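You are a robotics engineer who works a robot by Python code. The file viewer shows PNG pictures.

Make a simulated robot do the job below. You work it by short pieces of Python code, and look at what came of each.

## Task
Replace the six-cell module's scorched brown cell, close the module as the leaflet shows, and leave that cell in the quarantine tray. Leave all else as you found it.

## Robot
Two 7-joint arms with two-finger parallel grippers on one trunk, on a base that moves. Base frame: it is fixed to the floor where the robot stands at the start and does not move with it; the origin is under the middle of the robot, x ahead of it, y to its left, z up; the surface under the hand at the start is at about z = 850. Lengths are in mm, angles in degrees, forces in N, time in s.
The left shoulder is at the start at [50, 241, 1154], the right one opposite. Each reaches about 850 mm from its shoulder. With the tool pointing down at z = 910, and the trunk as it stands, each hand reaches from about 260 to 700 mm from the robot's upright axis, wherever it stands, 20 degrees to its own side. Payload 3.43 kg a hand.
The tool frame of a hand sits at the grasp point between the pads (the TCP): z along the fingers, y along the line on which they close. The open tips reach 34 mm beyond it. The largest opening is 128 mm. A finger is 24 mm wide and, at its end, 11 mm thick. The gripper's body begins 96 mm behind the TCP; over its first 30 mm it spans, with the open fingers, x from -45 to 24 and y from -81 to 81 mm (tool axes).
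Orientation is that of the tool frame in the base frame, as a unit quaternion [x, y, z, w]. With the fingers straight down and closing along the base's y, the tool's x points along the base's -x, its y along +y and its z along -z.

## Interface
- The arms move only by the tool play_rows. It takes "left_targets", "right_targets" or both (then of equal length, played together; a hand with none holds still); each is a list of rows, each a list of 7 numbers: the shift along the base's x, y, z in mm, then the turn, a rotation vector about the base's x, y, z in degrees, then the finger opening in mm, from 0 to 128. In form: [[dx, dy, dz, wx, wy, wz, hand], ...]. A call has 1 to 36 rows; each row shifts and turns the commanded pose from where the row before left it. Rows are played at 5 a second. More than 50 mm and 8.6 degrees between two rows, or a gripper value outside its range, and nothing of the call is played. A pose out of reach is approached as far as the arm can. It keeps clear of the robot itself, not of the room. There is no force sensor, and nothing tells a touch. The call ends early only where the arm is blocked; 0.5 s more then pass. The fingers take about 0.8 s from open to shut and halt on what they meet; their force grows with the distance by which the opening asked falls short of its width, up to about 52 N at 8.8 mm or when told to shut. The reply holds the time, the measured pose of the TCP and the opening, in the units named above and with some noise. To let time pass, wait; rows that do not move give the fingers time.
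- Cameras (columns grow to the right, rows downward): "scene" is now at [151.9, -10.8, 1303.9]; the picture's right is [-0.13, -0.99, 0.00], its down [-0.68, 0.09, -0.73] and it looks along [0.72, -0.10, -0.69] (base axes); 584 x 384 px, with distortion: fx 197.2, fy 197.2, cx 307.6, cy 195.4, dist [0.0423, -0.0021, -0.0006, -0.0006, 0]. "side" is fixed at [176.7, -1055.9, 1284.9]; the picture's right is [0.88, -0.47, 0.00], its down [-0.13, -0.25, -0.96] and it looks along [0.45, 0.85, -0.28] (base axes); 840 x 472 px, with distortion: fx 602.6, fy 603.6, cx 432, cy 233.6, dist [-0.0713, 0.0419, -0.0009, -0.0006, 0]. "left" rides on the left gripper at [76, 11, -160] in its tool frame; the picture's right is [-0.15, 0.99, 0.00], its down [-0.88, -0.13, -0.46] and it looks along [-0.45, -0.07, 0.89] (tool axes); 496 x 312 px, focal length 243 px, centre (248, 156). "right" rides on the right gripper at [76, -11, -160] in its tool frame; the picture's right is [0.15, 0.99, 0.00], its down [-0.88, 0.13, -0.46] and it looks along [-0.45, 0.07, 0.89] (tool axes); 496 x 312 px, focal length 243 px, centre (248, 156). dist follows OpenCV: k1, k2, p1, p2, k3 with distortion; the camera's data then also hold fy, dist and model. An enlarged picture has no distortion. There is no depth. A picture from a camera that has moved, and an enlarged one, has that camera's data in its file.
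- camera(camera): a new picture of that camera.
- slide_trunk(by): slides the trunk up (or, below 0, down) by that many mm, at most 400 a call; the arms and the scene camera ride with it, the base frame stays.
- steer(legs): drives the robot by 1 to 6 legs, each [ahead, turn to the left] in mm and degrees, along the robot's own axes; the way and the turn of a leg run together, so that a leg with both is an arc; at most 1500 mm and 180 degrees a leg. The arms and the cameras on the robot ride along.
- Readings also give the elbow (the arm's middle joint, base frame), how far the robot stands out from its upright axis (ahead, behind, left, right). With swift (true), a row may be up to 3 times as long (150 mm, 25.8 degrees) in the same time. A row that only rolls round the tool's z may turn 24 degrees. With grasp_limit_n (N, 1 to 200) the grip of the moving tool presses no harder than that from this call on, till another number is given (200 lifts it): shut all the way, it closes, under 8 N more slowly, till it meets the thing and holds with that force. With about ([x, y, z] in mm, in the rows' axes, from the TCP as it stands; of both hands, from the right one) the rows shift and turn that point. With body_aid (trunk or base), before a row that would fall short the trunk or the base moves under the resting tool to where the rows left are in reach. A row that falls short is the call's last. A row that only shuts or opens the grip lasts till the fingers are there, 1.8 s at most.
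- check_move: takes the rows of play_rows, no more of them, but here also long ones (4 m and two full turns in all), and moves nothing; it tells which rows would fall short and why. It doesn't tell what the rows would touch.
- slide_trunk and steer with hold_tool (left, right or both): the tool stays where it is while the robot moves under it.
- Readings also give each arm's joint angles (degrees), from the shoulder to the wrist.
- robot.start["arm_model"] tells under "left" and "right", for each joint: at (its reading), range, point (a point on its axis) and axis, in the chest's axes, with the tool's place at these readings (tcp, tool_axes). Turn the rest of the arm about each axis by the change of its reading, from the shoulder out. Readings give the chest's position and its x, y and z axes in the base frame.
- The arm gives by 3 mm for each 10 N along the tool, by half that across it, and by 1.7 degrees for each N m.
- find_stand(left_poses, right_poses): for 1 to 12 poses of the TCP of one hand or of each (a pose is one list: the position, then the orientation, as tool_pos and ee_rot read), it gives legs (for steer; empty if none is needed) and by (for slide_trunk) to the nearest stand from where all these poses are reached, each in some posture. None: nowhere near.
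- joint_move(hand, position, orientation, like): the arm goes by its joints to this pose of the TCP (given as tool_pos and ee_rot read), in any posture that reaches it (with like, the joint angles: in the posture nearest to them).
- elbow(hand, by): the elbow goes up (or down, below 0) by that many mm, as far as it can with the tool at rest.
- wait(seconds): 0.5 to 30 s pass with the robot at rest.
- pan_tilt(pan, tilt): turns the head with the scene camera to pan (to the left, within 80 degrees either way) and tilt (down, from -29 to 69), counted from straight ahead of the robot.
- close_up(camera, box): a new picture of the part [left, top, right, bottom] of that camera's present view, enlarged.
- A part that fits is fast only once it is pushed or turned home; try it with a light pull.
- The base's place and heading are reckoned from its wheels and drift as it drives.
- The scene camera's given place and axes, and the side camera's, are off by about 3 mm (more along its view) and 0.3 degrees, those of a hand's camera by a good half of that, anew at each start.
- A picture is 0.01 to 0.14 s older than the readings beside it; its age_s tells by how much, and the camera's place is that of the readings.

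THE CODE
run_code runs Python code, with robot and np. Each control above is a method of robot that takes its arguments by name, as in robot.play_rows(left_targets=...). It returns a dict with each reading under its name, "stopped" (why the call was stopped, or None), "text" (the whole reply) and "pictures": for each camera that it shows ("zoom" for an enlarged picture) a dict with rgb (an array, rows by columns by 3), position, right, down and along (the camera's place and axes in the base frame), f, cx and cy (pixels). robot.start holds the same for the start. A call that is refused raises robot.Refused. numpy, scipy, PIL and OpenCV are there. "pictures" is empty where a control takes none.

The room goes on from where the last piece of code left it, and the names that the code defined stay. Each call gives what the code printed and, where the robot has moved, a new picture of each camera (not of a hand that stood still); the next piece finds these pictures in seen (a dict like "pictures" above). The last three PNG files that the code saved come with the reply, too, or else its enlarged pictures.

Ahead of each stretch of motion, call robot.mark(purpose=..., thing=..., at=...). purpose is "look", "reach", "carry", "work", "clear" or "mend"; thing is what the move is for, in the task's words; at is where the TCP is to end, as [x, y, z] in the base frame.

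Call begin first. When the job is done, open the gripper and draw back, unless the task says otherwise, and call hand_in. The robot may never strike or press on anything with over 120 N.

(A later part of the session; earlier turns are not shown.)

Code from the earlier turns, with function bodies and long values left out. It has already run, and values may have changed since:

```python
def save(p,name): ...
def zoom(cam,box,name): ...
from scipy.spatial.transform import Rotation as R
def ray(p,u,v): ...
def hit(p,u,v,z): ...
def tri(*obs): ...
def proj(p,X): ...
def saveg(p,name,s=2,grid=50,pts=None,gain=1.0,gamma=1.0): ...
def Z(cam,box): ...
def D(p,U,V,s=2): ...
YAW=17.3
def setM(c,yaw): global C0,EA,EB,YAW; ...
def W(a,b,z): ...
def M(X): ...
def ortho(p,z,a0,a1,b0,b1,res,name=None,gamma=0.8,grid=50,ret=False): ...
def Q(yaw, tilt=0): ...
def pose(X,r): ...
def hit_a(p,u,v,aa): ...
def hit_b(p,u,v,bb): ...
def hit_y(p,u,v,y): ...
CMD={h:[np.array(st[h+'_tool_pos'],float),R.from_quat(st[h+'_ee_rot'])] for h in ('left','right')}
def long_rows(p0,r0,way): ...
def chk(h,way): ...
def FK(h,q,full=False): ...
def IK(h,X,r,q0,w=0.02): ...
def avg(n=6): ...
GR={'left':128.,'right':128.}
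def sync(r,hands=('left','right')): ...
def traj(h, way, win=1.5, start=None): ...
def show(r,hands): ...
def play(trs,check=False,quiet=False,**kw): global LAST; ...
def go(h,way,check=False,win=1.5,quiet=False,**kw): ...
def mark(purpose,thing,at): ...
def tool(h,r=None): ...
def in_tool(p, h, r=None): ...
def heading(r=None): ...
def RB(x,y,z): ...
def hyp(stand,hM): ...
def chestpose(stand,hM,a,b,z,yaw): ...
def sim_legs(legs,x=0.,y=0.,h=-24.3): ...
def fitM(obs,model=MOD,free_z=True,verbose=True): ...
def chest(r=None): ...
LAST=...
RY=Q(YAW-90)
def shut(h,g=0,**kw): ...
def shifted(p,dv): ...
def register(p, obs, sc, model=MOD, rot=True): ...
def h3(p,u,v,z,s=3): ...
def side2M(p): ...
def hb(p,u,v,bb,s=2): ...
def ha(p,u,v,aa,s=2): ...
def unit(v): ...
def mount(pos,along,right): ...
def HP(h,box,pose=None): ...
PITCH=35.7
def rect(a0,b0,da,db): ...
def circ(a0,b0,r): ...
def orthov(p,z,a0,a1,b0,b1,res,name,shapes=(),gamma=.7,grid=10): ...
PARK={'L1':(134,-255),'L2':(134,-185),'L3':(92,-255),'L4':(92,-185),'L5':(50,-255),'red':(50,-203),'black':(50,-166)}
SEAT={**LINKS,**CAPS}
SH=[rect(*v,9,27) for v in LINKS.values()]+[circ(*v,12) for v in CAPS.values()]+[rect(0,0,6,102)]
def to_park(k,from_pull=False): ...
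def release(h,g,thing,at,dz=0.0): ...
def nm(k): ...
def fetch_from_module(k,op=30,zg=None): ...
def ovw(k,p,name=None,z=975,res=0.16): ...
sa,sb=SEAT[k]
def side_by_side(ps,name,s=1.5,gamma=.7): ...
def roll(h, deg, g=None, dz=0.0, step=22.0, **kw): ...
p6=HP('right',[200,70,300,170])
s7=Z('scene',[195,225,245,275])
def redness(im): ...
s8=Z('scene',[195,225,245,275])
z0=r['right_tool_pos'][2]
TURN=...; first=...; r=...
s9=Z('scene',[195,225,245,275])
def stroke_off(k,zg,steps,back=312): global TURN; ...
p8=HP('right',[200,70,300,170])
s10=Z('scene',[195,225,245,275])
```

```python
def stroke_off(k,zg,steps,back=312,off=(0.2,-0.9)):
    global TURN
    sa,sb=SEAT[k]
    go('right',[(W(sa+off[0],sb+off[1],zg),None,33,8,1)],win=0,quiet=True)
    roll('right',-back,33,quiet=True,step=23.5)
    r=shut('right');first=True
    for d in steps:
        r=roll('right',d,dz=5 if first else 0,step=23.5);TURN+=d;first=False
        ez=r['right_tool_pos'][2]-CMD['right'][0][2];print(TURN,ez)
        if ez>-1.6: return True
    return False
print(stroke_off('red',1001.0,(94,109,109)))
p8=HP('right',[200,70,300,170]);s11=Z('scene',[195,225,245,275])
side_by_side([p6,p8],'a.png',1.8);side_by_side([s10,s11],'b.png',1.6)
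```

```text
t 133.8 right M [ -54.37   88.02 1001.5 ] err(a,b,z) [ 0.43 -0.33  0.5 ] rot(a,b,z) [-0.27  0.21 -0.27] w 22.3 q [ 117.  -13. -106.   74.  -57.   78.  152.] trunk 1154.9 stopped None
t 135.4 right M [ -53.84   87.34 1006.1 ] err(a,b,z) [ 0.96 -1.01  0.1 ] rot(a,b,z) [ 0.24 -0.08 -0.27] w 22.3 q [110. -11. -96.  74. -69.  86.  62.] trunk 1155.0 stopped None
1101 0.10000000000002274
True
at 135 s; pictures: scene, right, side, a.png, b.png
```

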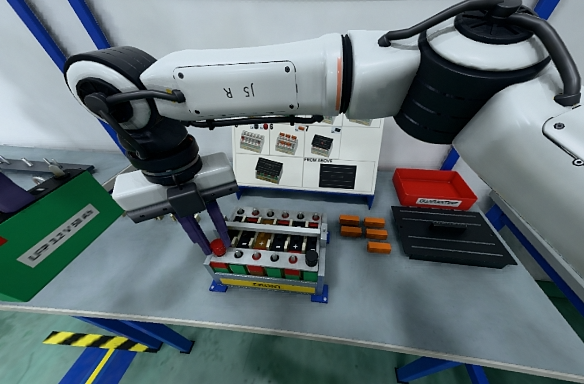

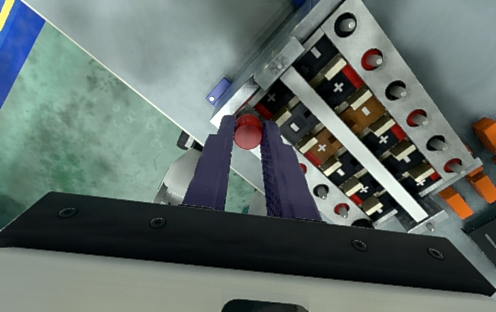

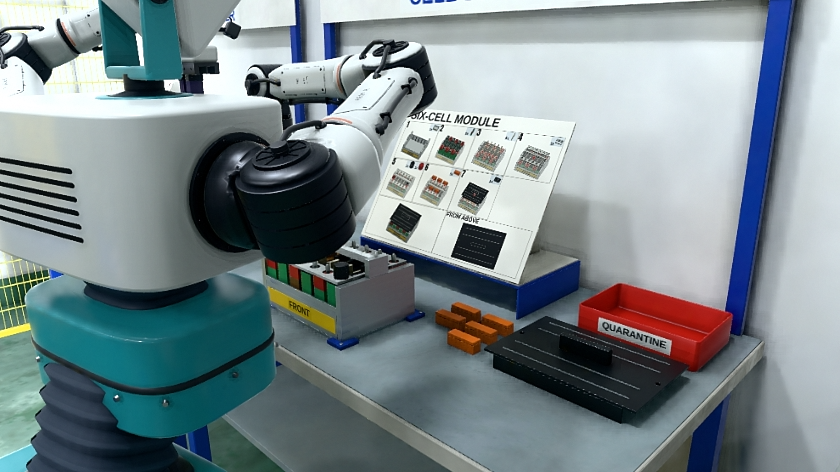

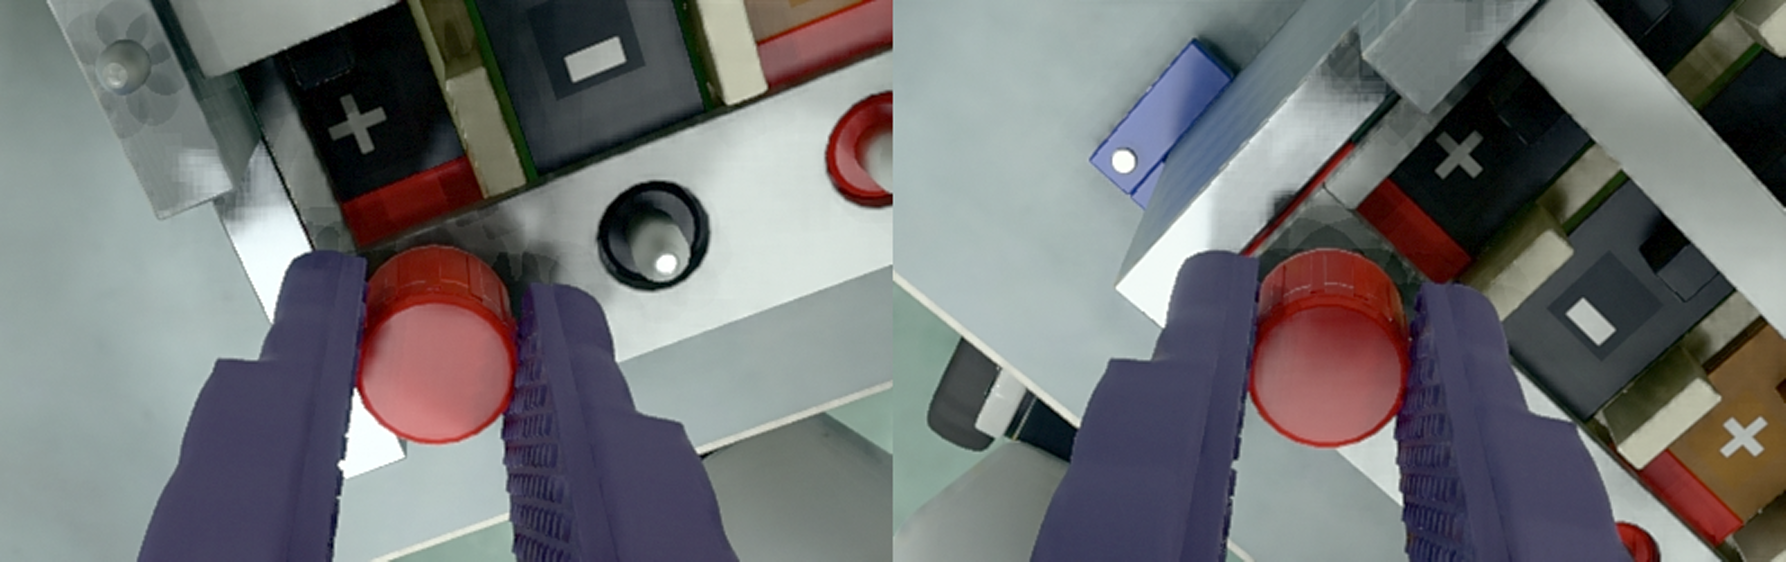

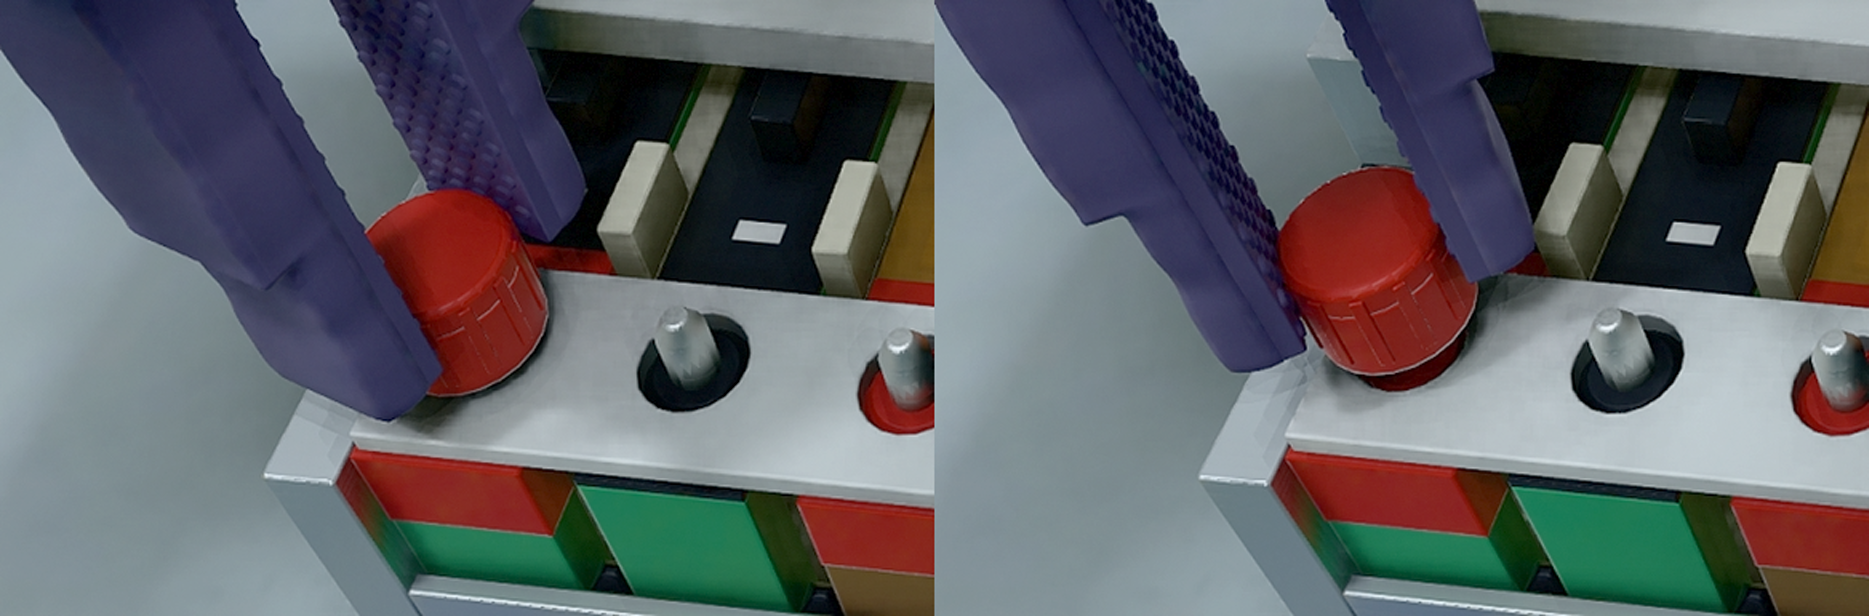

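```python
def cap_to_park(k,zp):
    pa,pb=PARK[k];ca,cb,cz=M(CMD['right'][0]);t=(-150-cb)/(pb-cb)
    way=[(W(ca,cb,1022),None,0,10),(W(ca,cb,1042),None,0,20),(W(ca+(pa-ca)*t,-150,1046),RY,0,45),(W(pa,pb,965),RY,0,45),(W(pa,pb,906),RY,0,28),(W(pa,pb,zp),RY,0,7)]
    mark('carry',nm(k),W(pa,pb,zp))
    return go('right',way,win=1.3)
r=cap_to_park('red',894.8)
s=Z('side',[400,285,500,365]);saveg(s,'b.png',gamma=.8,s=1.5)
```

```text
t 139.1 right M [  45.16 -202.55  895.3 ] err(a,b,z) [0.16 0.45 0.5 ] rot(a,b,z) [-0.18 -0.14 -0.09] w 22.3 q [ 94.  44. -99. 112. -90.  83.  -8.] trunk 1154.1 stopped None
at 139 s; pictures: scene, right, side, b.png
```

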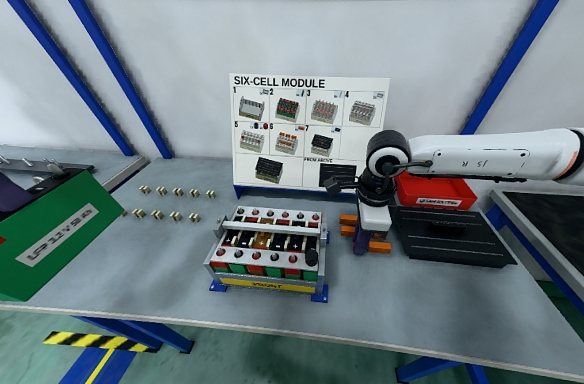

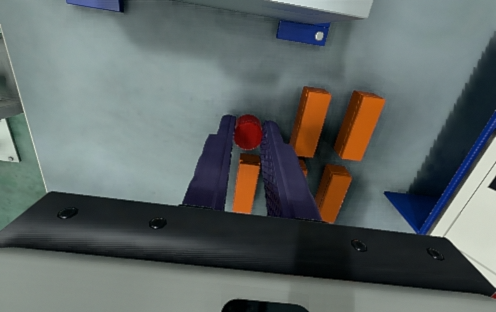

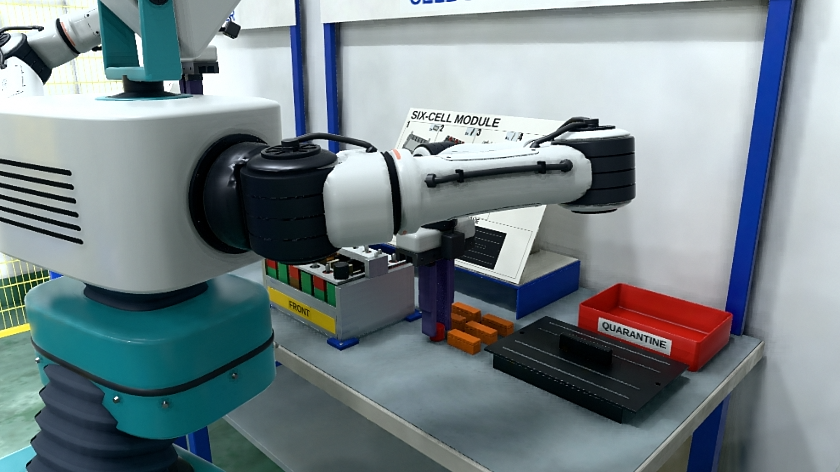

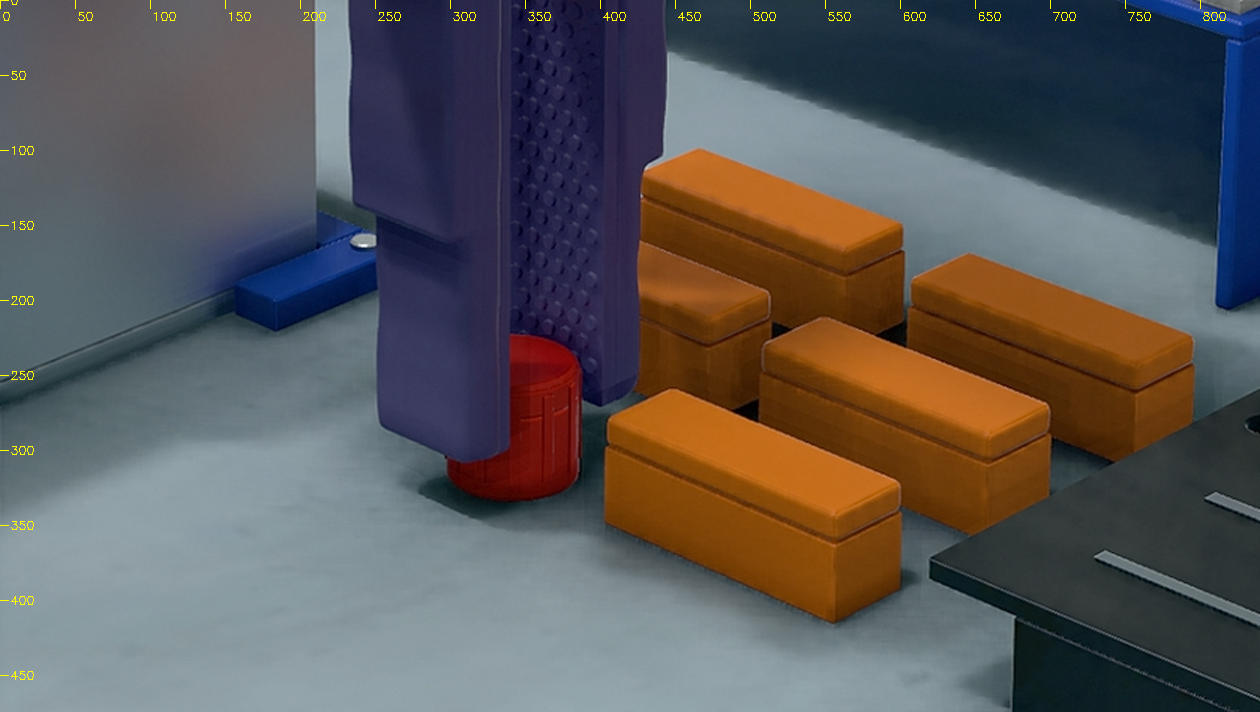

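```python
k='black';sa,sb=SEAT[k]
release('right',34,nm('red'),W(*PARK['red'],940),0.5)
ca,cb,cz=M(CMD['right'][0])
way=[(W(ca,cb,930),RY,34,25),(W(10,-170,1030),Q(YAW-90-65),34,45),(W(sa,sb,1030),Q(YAW-90-125),34,45),(W(sa,sb,1016),Q(YAW-90-142),34,16),(W(sa,sb,997.5),None,34,9)]
go('right',way,check=True)
mark('reach',nm(k),W(sa,sb,997.5))
go('right',way,win=1.3)
p6=HP('right',[200,70,300,170]);print(LAST['text'])
pt=in_tool(p6,'right',{'right_tool_pos':CMD['right'][0],'right_ee_rot':CMD['right'][1].as_quat()})
orthov(p6,975,sa-30,sa+30,sb-35,sb+35,0.1,'a.png',SH,gamma=.5)
```

```text
23 rows; every row is in reach
t 145.2 right M [-54.51 -89.   997.6 ] err(a,b,z) [0.49 0.25 0.1 ] rot(a,b,z) [ 0.03 -0.16  0.27] w 34.5 q [ 117.   21. -102.  114.  -68.   79.  154.] trunk 1154.2 stopped None
clock: 145.2
left_tool_pos: [320.8, 99.4, 1161.0]
left_ee_rot: [0.988, 0.154, 0.002, 0.001]
left_width: 7.4
left_joint angles: [136.9, 60.3, -102.0, 104.6, -59.5, 111.6, 35.8]
left_elbow: [51.4, 169.9, 1277.5]
right_tool_pos: [474.0, -211.3, 997.6]
right_ee_rot: [0.953, -0.304, 0.001, -0.001]
right_width: 34.5
right_joint angles: [116.7, 20.8, -101.9, 113.9, -67.9, 78.8, 153.5]
right_elbow: [594.9, -480.6, 1282.3]
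right joints allow a turn about the tool's z of: [70.0, -330.0]
trunk travel left (down, up): [-326.0, 75.0]
robot x, y, heading: [154.0, -354.9, 29.7]
stands out: [465.0, 280.0, 567.0, 391.0]
chest position: [155.3, -349.7, 1154.2]
chest axes: [[0.8676, 0.4973, -0.0004], [-0.4973, 0.8676, -0.0004], [0.0002, 0.0006, 1.0]]
head pan, tilt: [-7.5, 43.3]
at 145 s; pictures: scene, right, side, a.png
```

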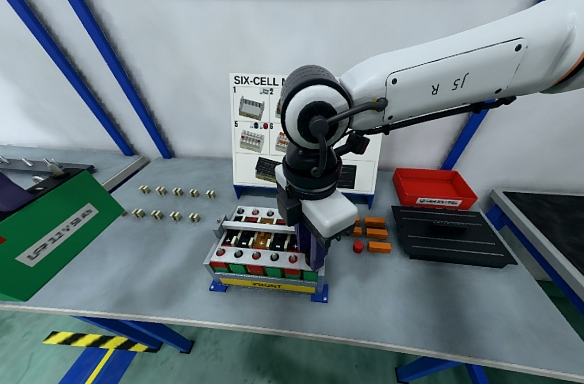

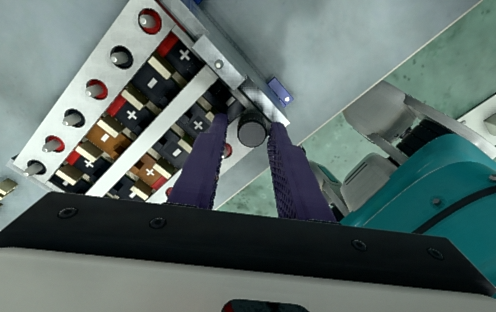

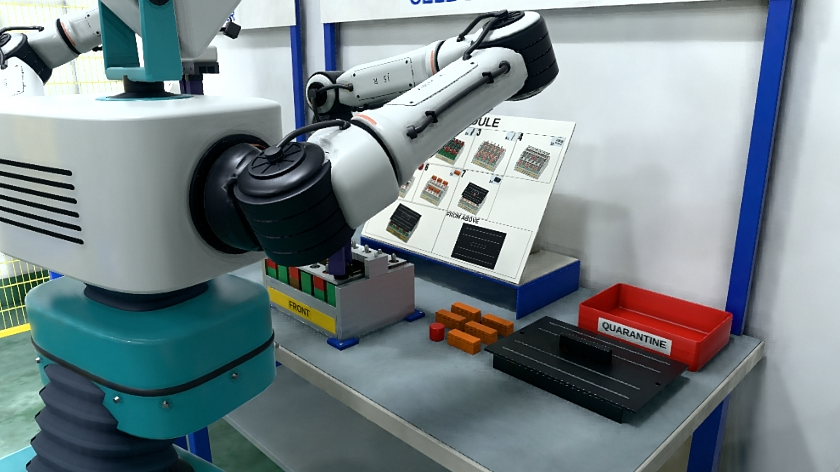

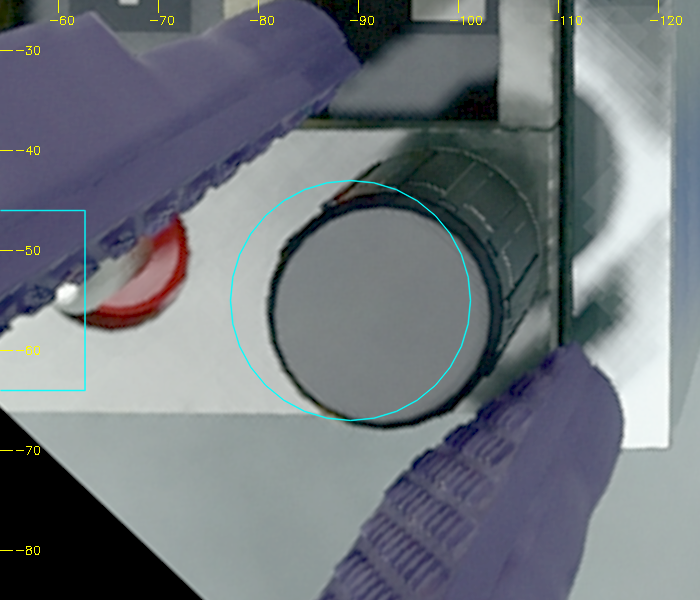

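```python
mark('work',nm(k),W(sa,sb,1003))
go('right',[(W(-56.0,-92.2,997.5),None,30,6,1)],win=0,quiet=True)
r=shut('right')
def roll2(h,deg,pos=None,g=None,step=23.5,**kw):
    tr=[];p,r=CMD[h];g=GR[h] if g is None else g
    if pos is not None: p=np.array(pos,float);tr.append((p,r,g))
    n=int(np.ceil(abs(deg)/step));ax=r.apply([0,0,-1.0])
    for i in range(1,n+1): tr.append((p,R.from_rotvec(ax*np.radians(deg*i/n))*r,g))
    return play({h:tr},**kw)
p6=HP('right',[200,70,300,170])
roll2('right',320,W(-55.6,-91.0,999.5));TURN=320
p7=HP('right',[200,70,300,170])
side_by_side([p6,p7],'a.png',1.8,.5)
orthov(p7,976,sa-30,sa+30,sb-35,sb+35,0.1,'b.png',SH,gamma=.5)
```

```text
t 146.9 right M [-54.86 -93.38 995.7 ] err(a,b,z) [ 1.14 -1.18 -1.8 ] rot(a,b,z) [-0.16 -0.03  0.12] w 22.5 q [ 117.   21. -102.  114.  -68.   79.  154.] trunk 1154.2 stopped None
t 150.3 right M [-55.25 -92.22 997.5 ] err(a,b,z) [ 0.35 -1.22 -2.  ] rot(a,b,z) [-0.29  0.21  0.03] w 22.5 q [  92.   21.  -78.  114.  -82.  101. -160.] trunk 1159.9 stopped None
at 150 s; pictures: scene, right, side, a.png, b.png
```

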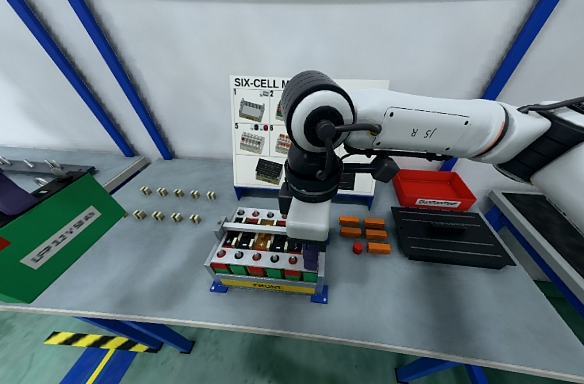

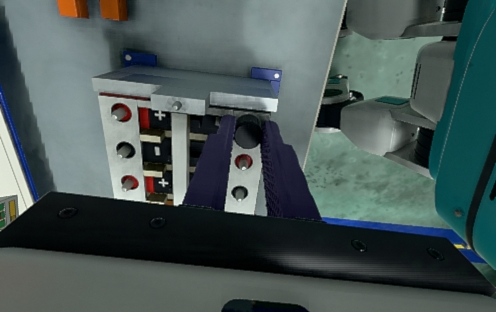

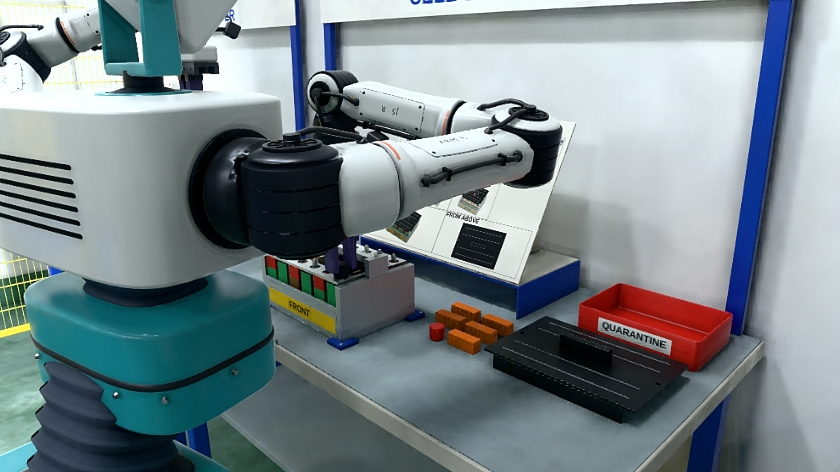

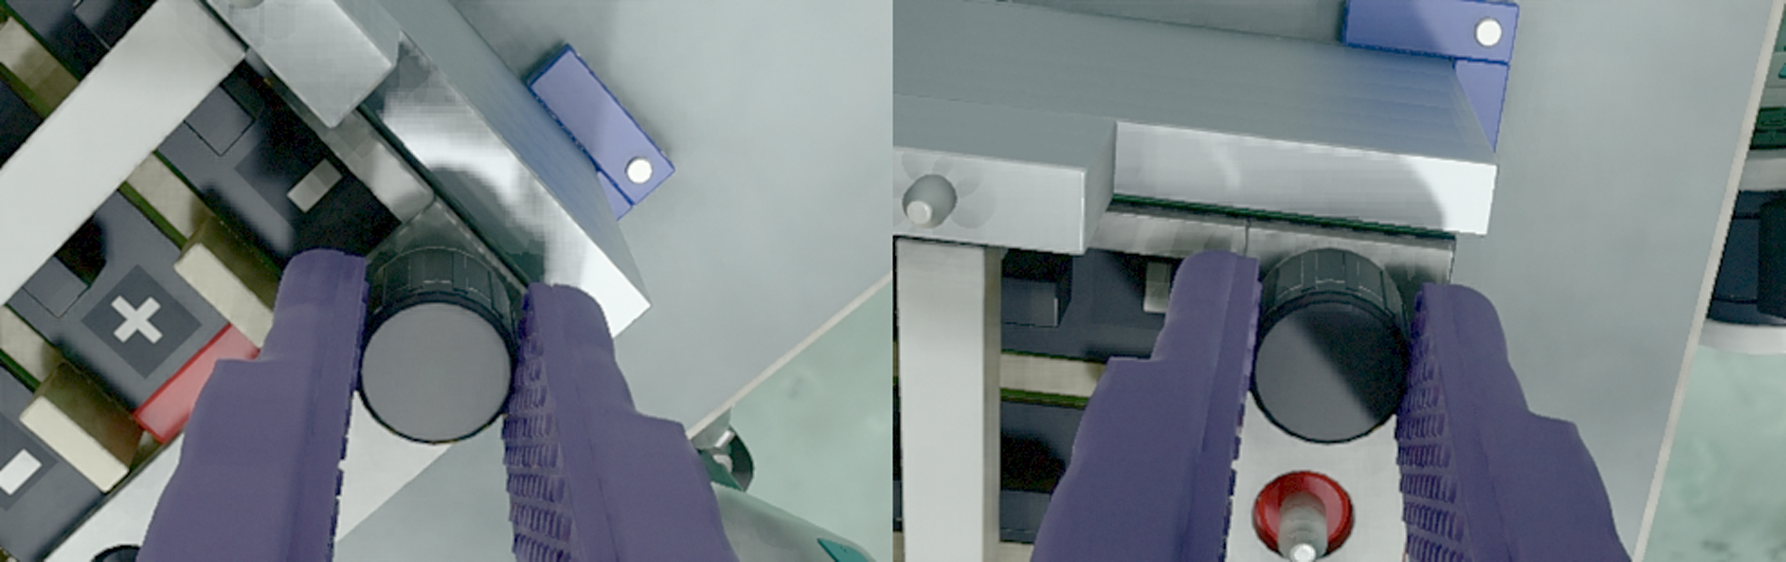

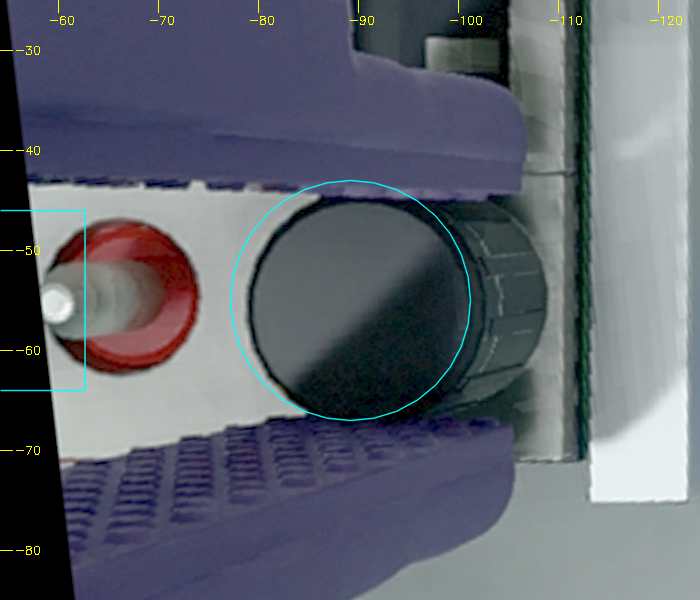

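```python
def unscrew_stroke(deg,zg,pull,xy=(-55.8,-92.0),back=320):
    global TURN
    go('right',[(W(*xy,zg),None,33,8,1)],win=0,quiet=True)
    roll2('right',-back,g=33,quiet=True)
    shut('right',quiet=True)
    r=roll2('right',deg,W(xy[0],xy[1]+0.3,zg+pull));TURN+=deg
    return r['right_tool_pos'][2]-CMD['right'][0][2]
print(unscrew_stroke(320,998.6,2.5),TURN)
print(unscrew_stroke(320,999.7,2.5),TURN)
print(unscrew_stroke(142,1000.8,5),TURN)
p7=HP('right',[200,70,300,170]);s=Z('scene',[285,225,340,280])
saveg(p7,'a.png',gamma=.5);saveg(s,'b.png',gamma=.6)
```

```text
t 158.6 right M [-56.08 -91.87 999.6 ] err(a,b,z) [-0.28 -0.17 -1.5 ] rot(a,b,z) [-0.16  0.03  0.19] w 22.6 q [  93.   21.  -77.  114.  -82.  101. -161.] trunk 1154.9 stopped None
-1.5 640
t 167.0 right M [ -55.26  -94.41 1000.9 ] err(a,b,z) [ 0.54 -2.71 -1.3 ] rot(a,b,z) [-0.23  0.12  0.03] w 22.4 q [  95.   22.  -80.  114.  -80.   99. -161.] trunk 1155.1 stopped None
-1.3000000000000682 960
t 174.3 right M [ -55.25  -92.22 1005.8 ] err(a,b,z) [ 0.55 -0.52  0.  ] rot(a,b,z) [0.18 0.14 0.07] w 22.5 q [107.  23. -90. 114. -73.  89.  15.] trunk 1154.0 stopped None
0.0 1102
at 174 s; pictures: scene, right, side, a.png, b.png
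```

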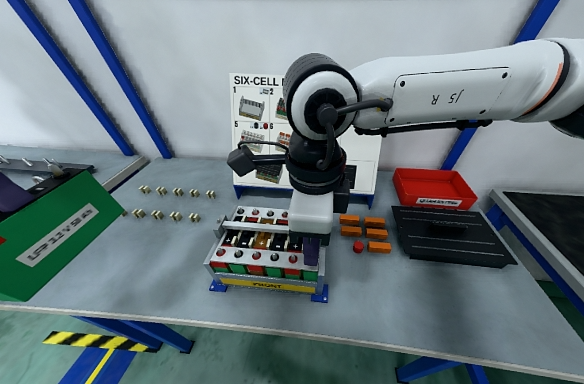

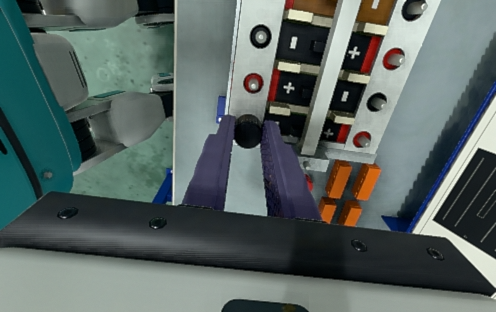

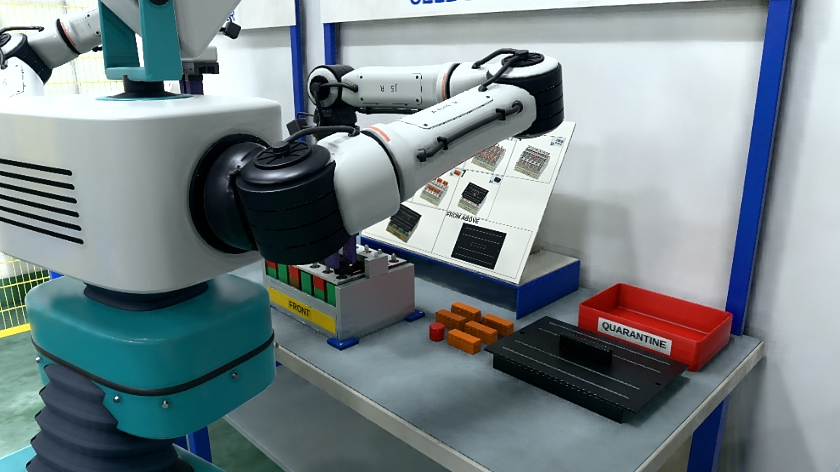

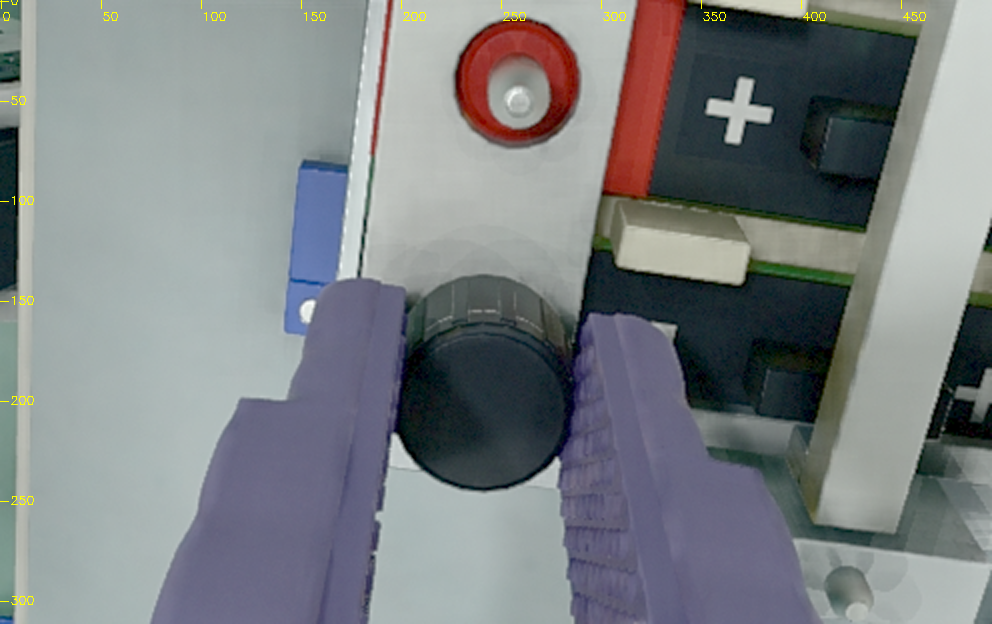

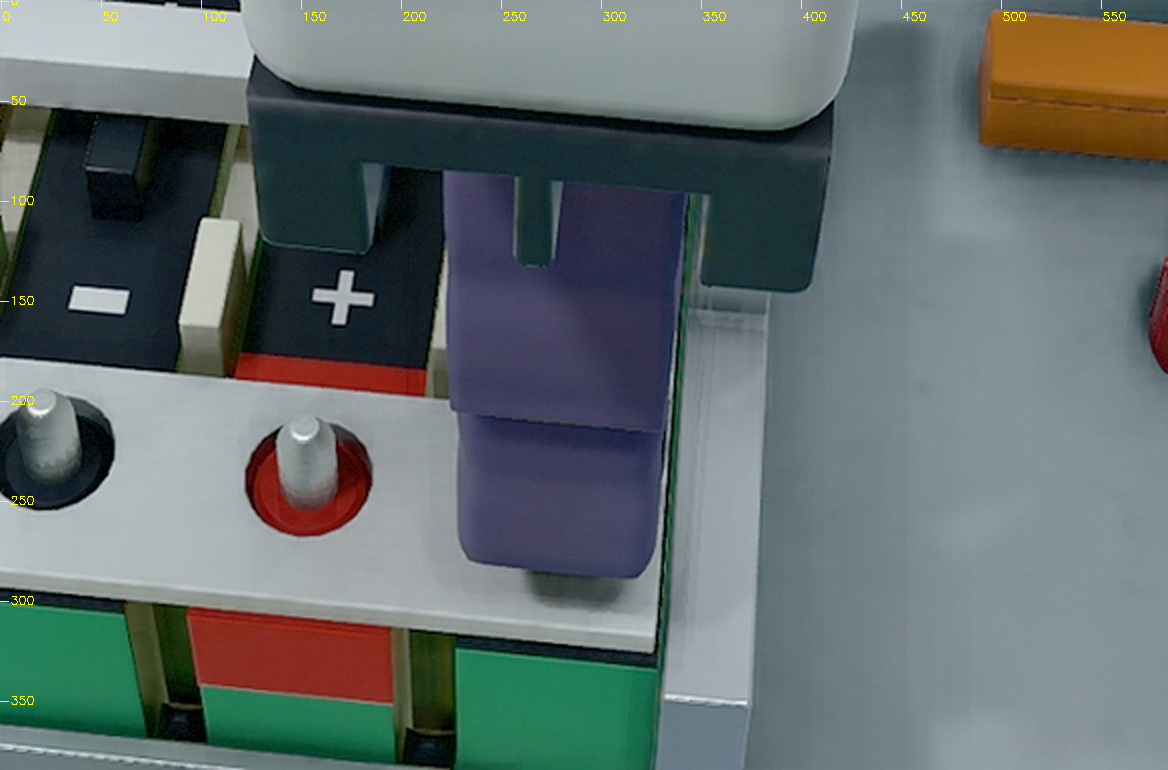

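```python
r=cap_to_park('black',894.8);assert 20<r['right_width']<27
release('right',34,nm('black'),W(*PARK['black'],940),0.5)
ca,cb,cz=M(CMD['right'][0])
mark('reach','terminal plate',W(0,0,998))
go('right',[(W(ca,cb,950),RY,34,30),(W(35,-148,1036),RY,30,45),(W(0,0,1036),RY,26,45),(W(0,0,1018),RY,26,16)],win=1.3)
p=HP('right',[100,0,400,220]);PL0=p
TERM=[circ(sa_*55,(i-2.5)*PITCH,4) for sa_ in(-1,1) for i in range(6)]
orthov(p,976,-80,80,-125,110,0.16,'a.png',[rect(0,0,6,102)],gamma=.7)
orthov(p,966.5,-80,80,-125,110,0.16,'b.png',TERM,gamma=.7)
s=Z('scene',[195,190,400,305]);saveg(s,'c.png',gamma=.7)
```

```text
t 177.1 right M [  47.15 -165.93  896.6 ] err(a,b,z) [2.15 0.07 1.8 ] rot(a,b,z) [-0.16  0.02  0.16] w 22.5 q [ 93.  37. -98. 108. -90.  83.  -5.] trunk 1156.9 stopped None
t 180.5 right M [   0.84    0.54 1018.3 ] err(a,b,z) [0.84 0.54 0.3 ] rot(a,b,z) [-0.25 -0.05  0.  ] w 26.8 q [106.   6. -91.  86. -74.  92.   4.] trunk 1153.6 stopped None
at 181 s; pictures: scene, right, side, a.png, b.png, c.png
```

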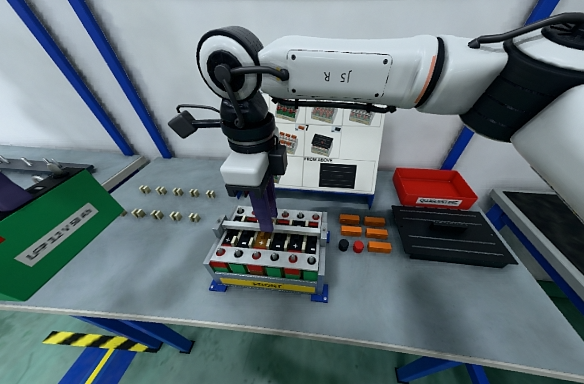

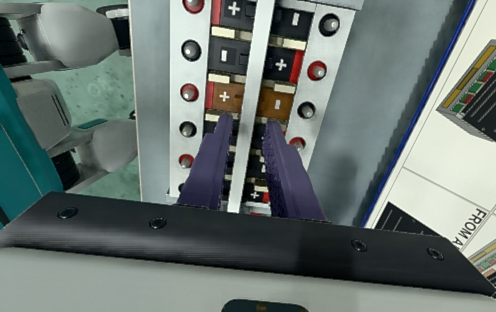

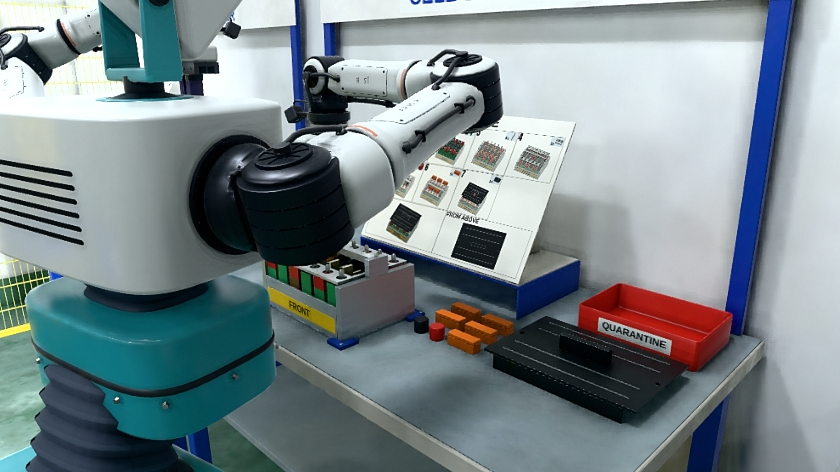

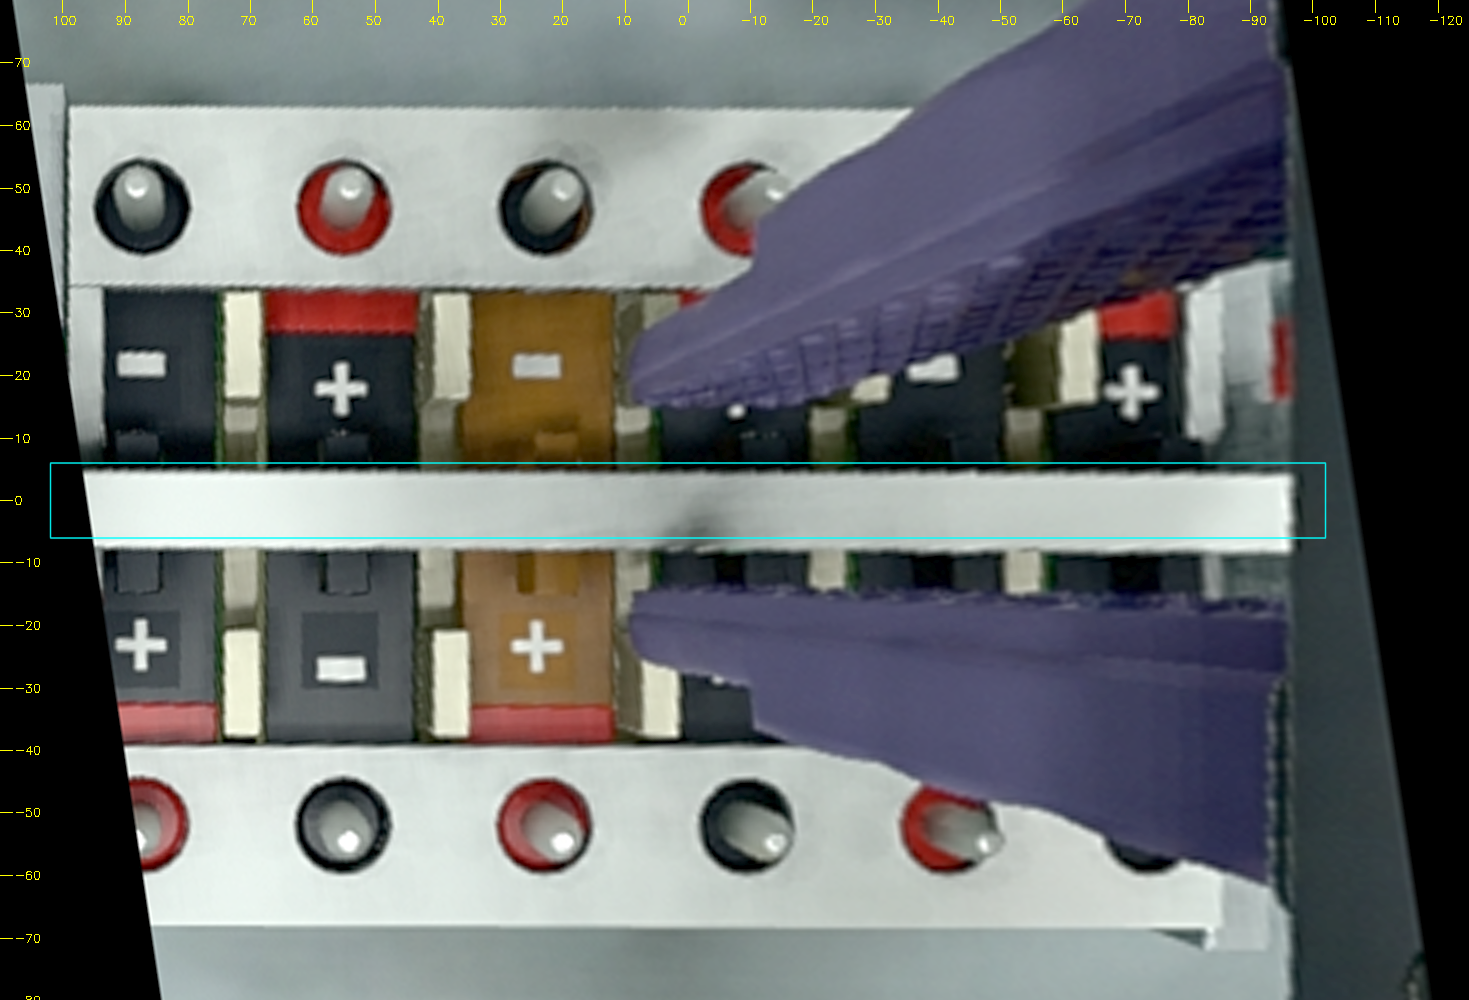

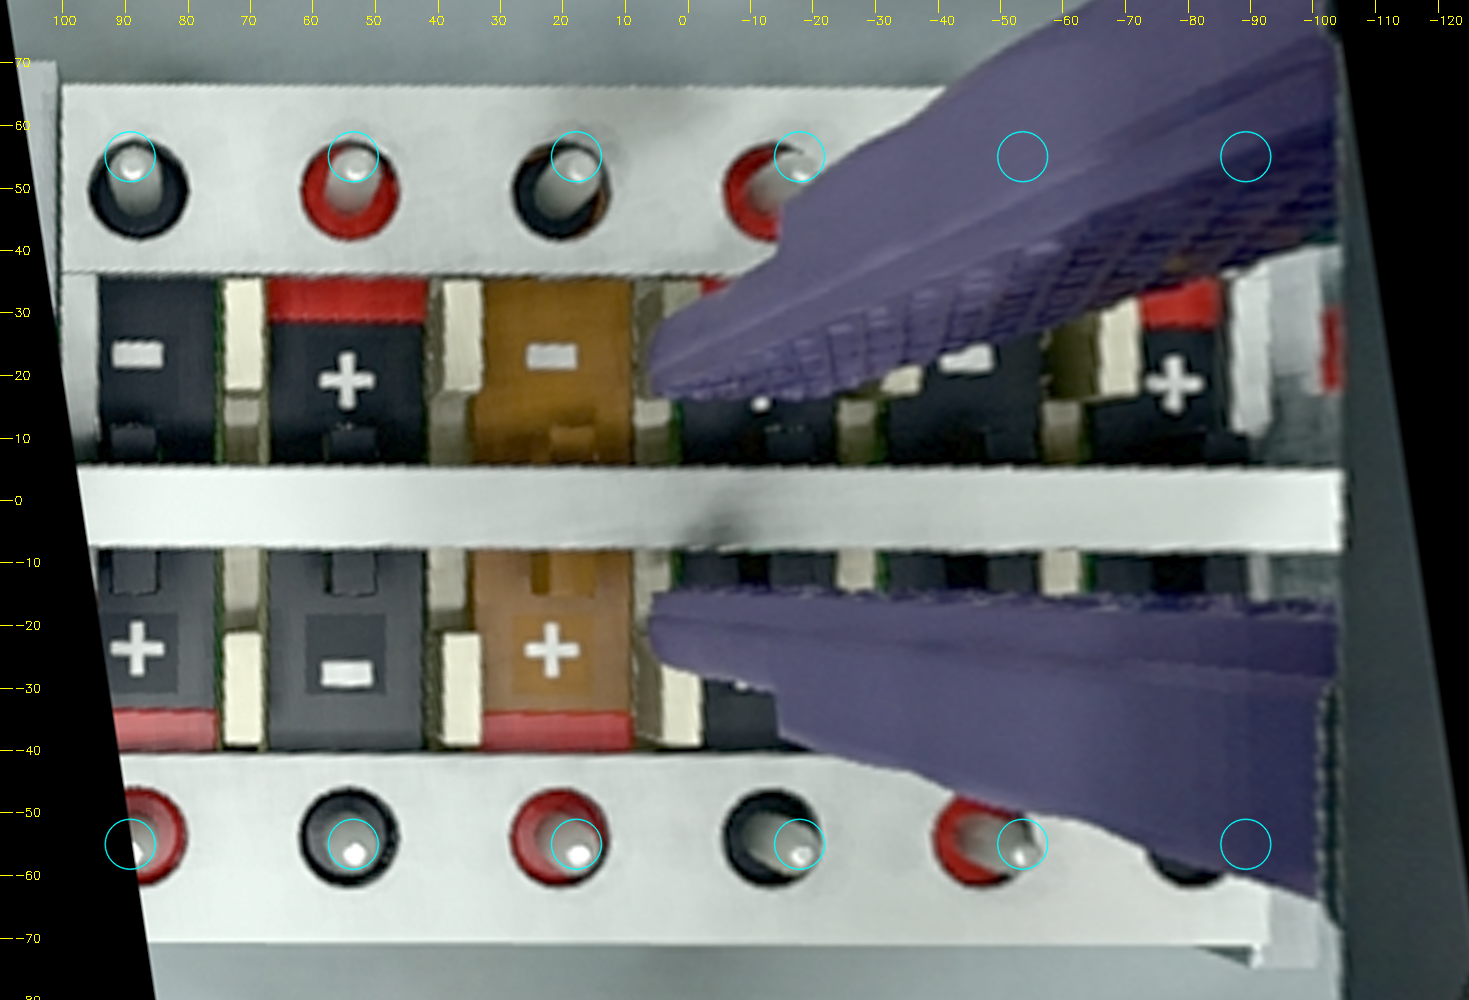

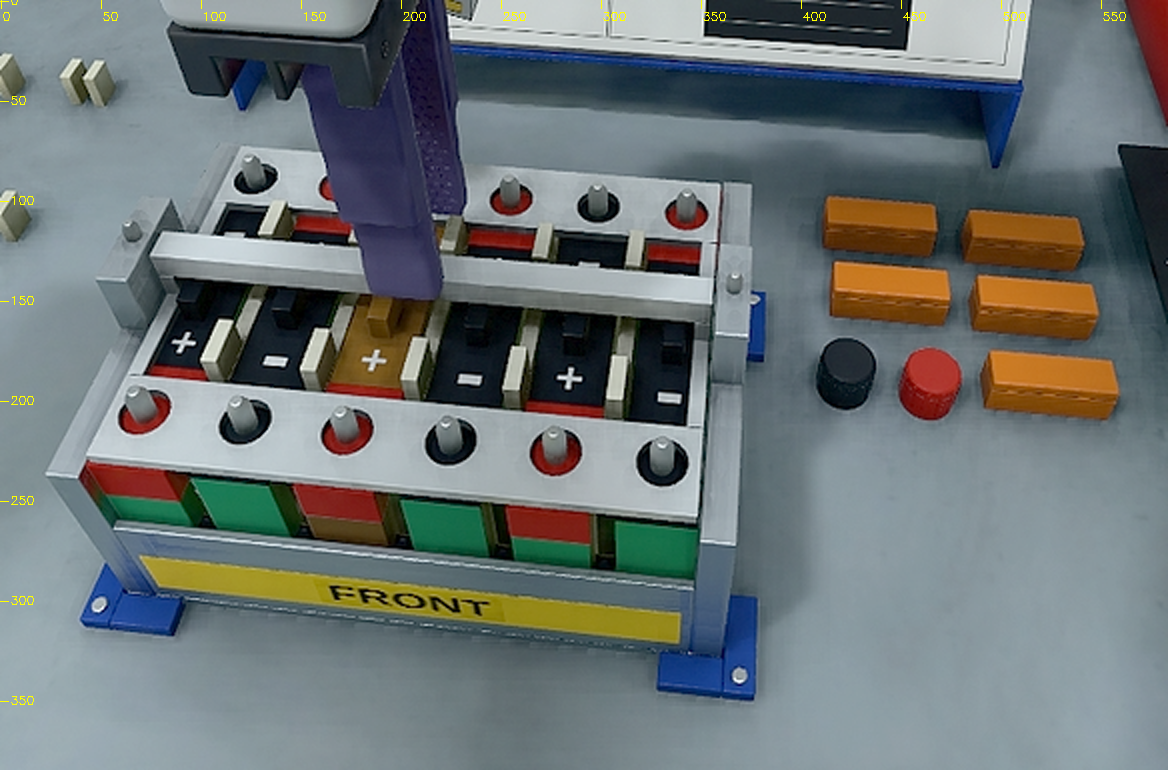

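```python
PLG=W(-1.2,-0.3,998)
go('right',[(PLG,RY,24,9)],win=1)
shut('right');PL1=HP('right',[100,0,400,220])
mark('carry','terminal plate',W(-55,-270,900))
go('right',[(PLG+[0,0,8],RY,0,4)],win=0.5)
s=Z('scene',[195,190,335,305]);saveg(s,'c.png',gamma=.7)
orthov(PL1,966.5,-80,80,-125,110,0.2,'b.png',TERM,gamma=.7)
```

```text
t 182.0 right M [ -0.4    0.59 998.1 ] err(a,b,z) [0.8  0.89 0.1 ] rot(a,b,z) [-0.16  0.02  0.  ] w 24.8 q [104.   7. -92.  88. -76.  90.   4.] trunk 1153.6 stopped None
t 182.8 right M [ -0.23   0.12 998.6 ] err(a,b,z) [0.97 0.42 0.6 ] rot(a,b,z) [-0.16  0.02  0.  ] w 11.1 q [104.   7. -92.  88. -76.  90.   4.] trunk 1153.6 stopped None
t 183.9 right M [  -0.61   -0.49 1005.  ] err(a,b,z) [ 0.59 -0.19 -1.  ] rot(a,b,z) [-0.16  0.02  0.  ] w 11.1 q [105.   7. -91.  87. -75.  91.   4.] trunk 1153.6 stopped None
at 184 s; pictures: scene, right, side, c.png, b.png
```

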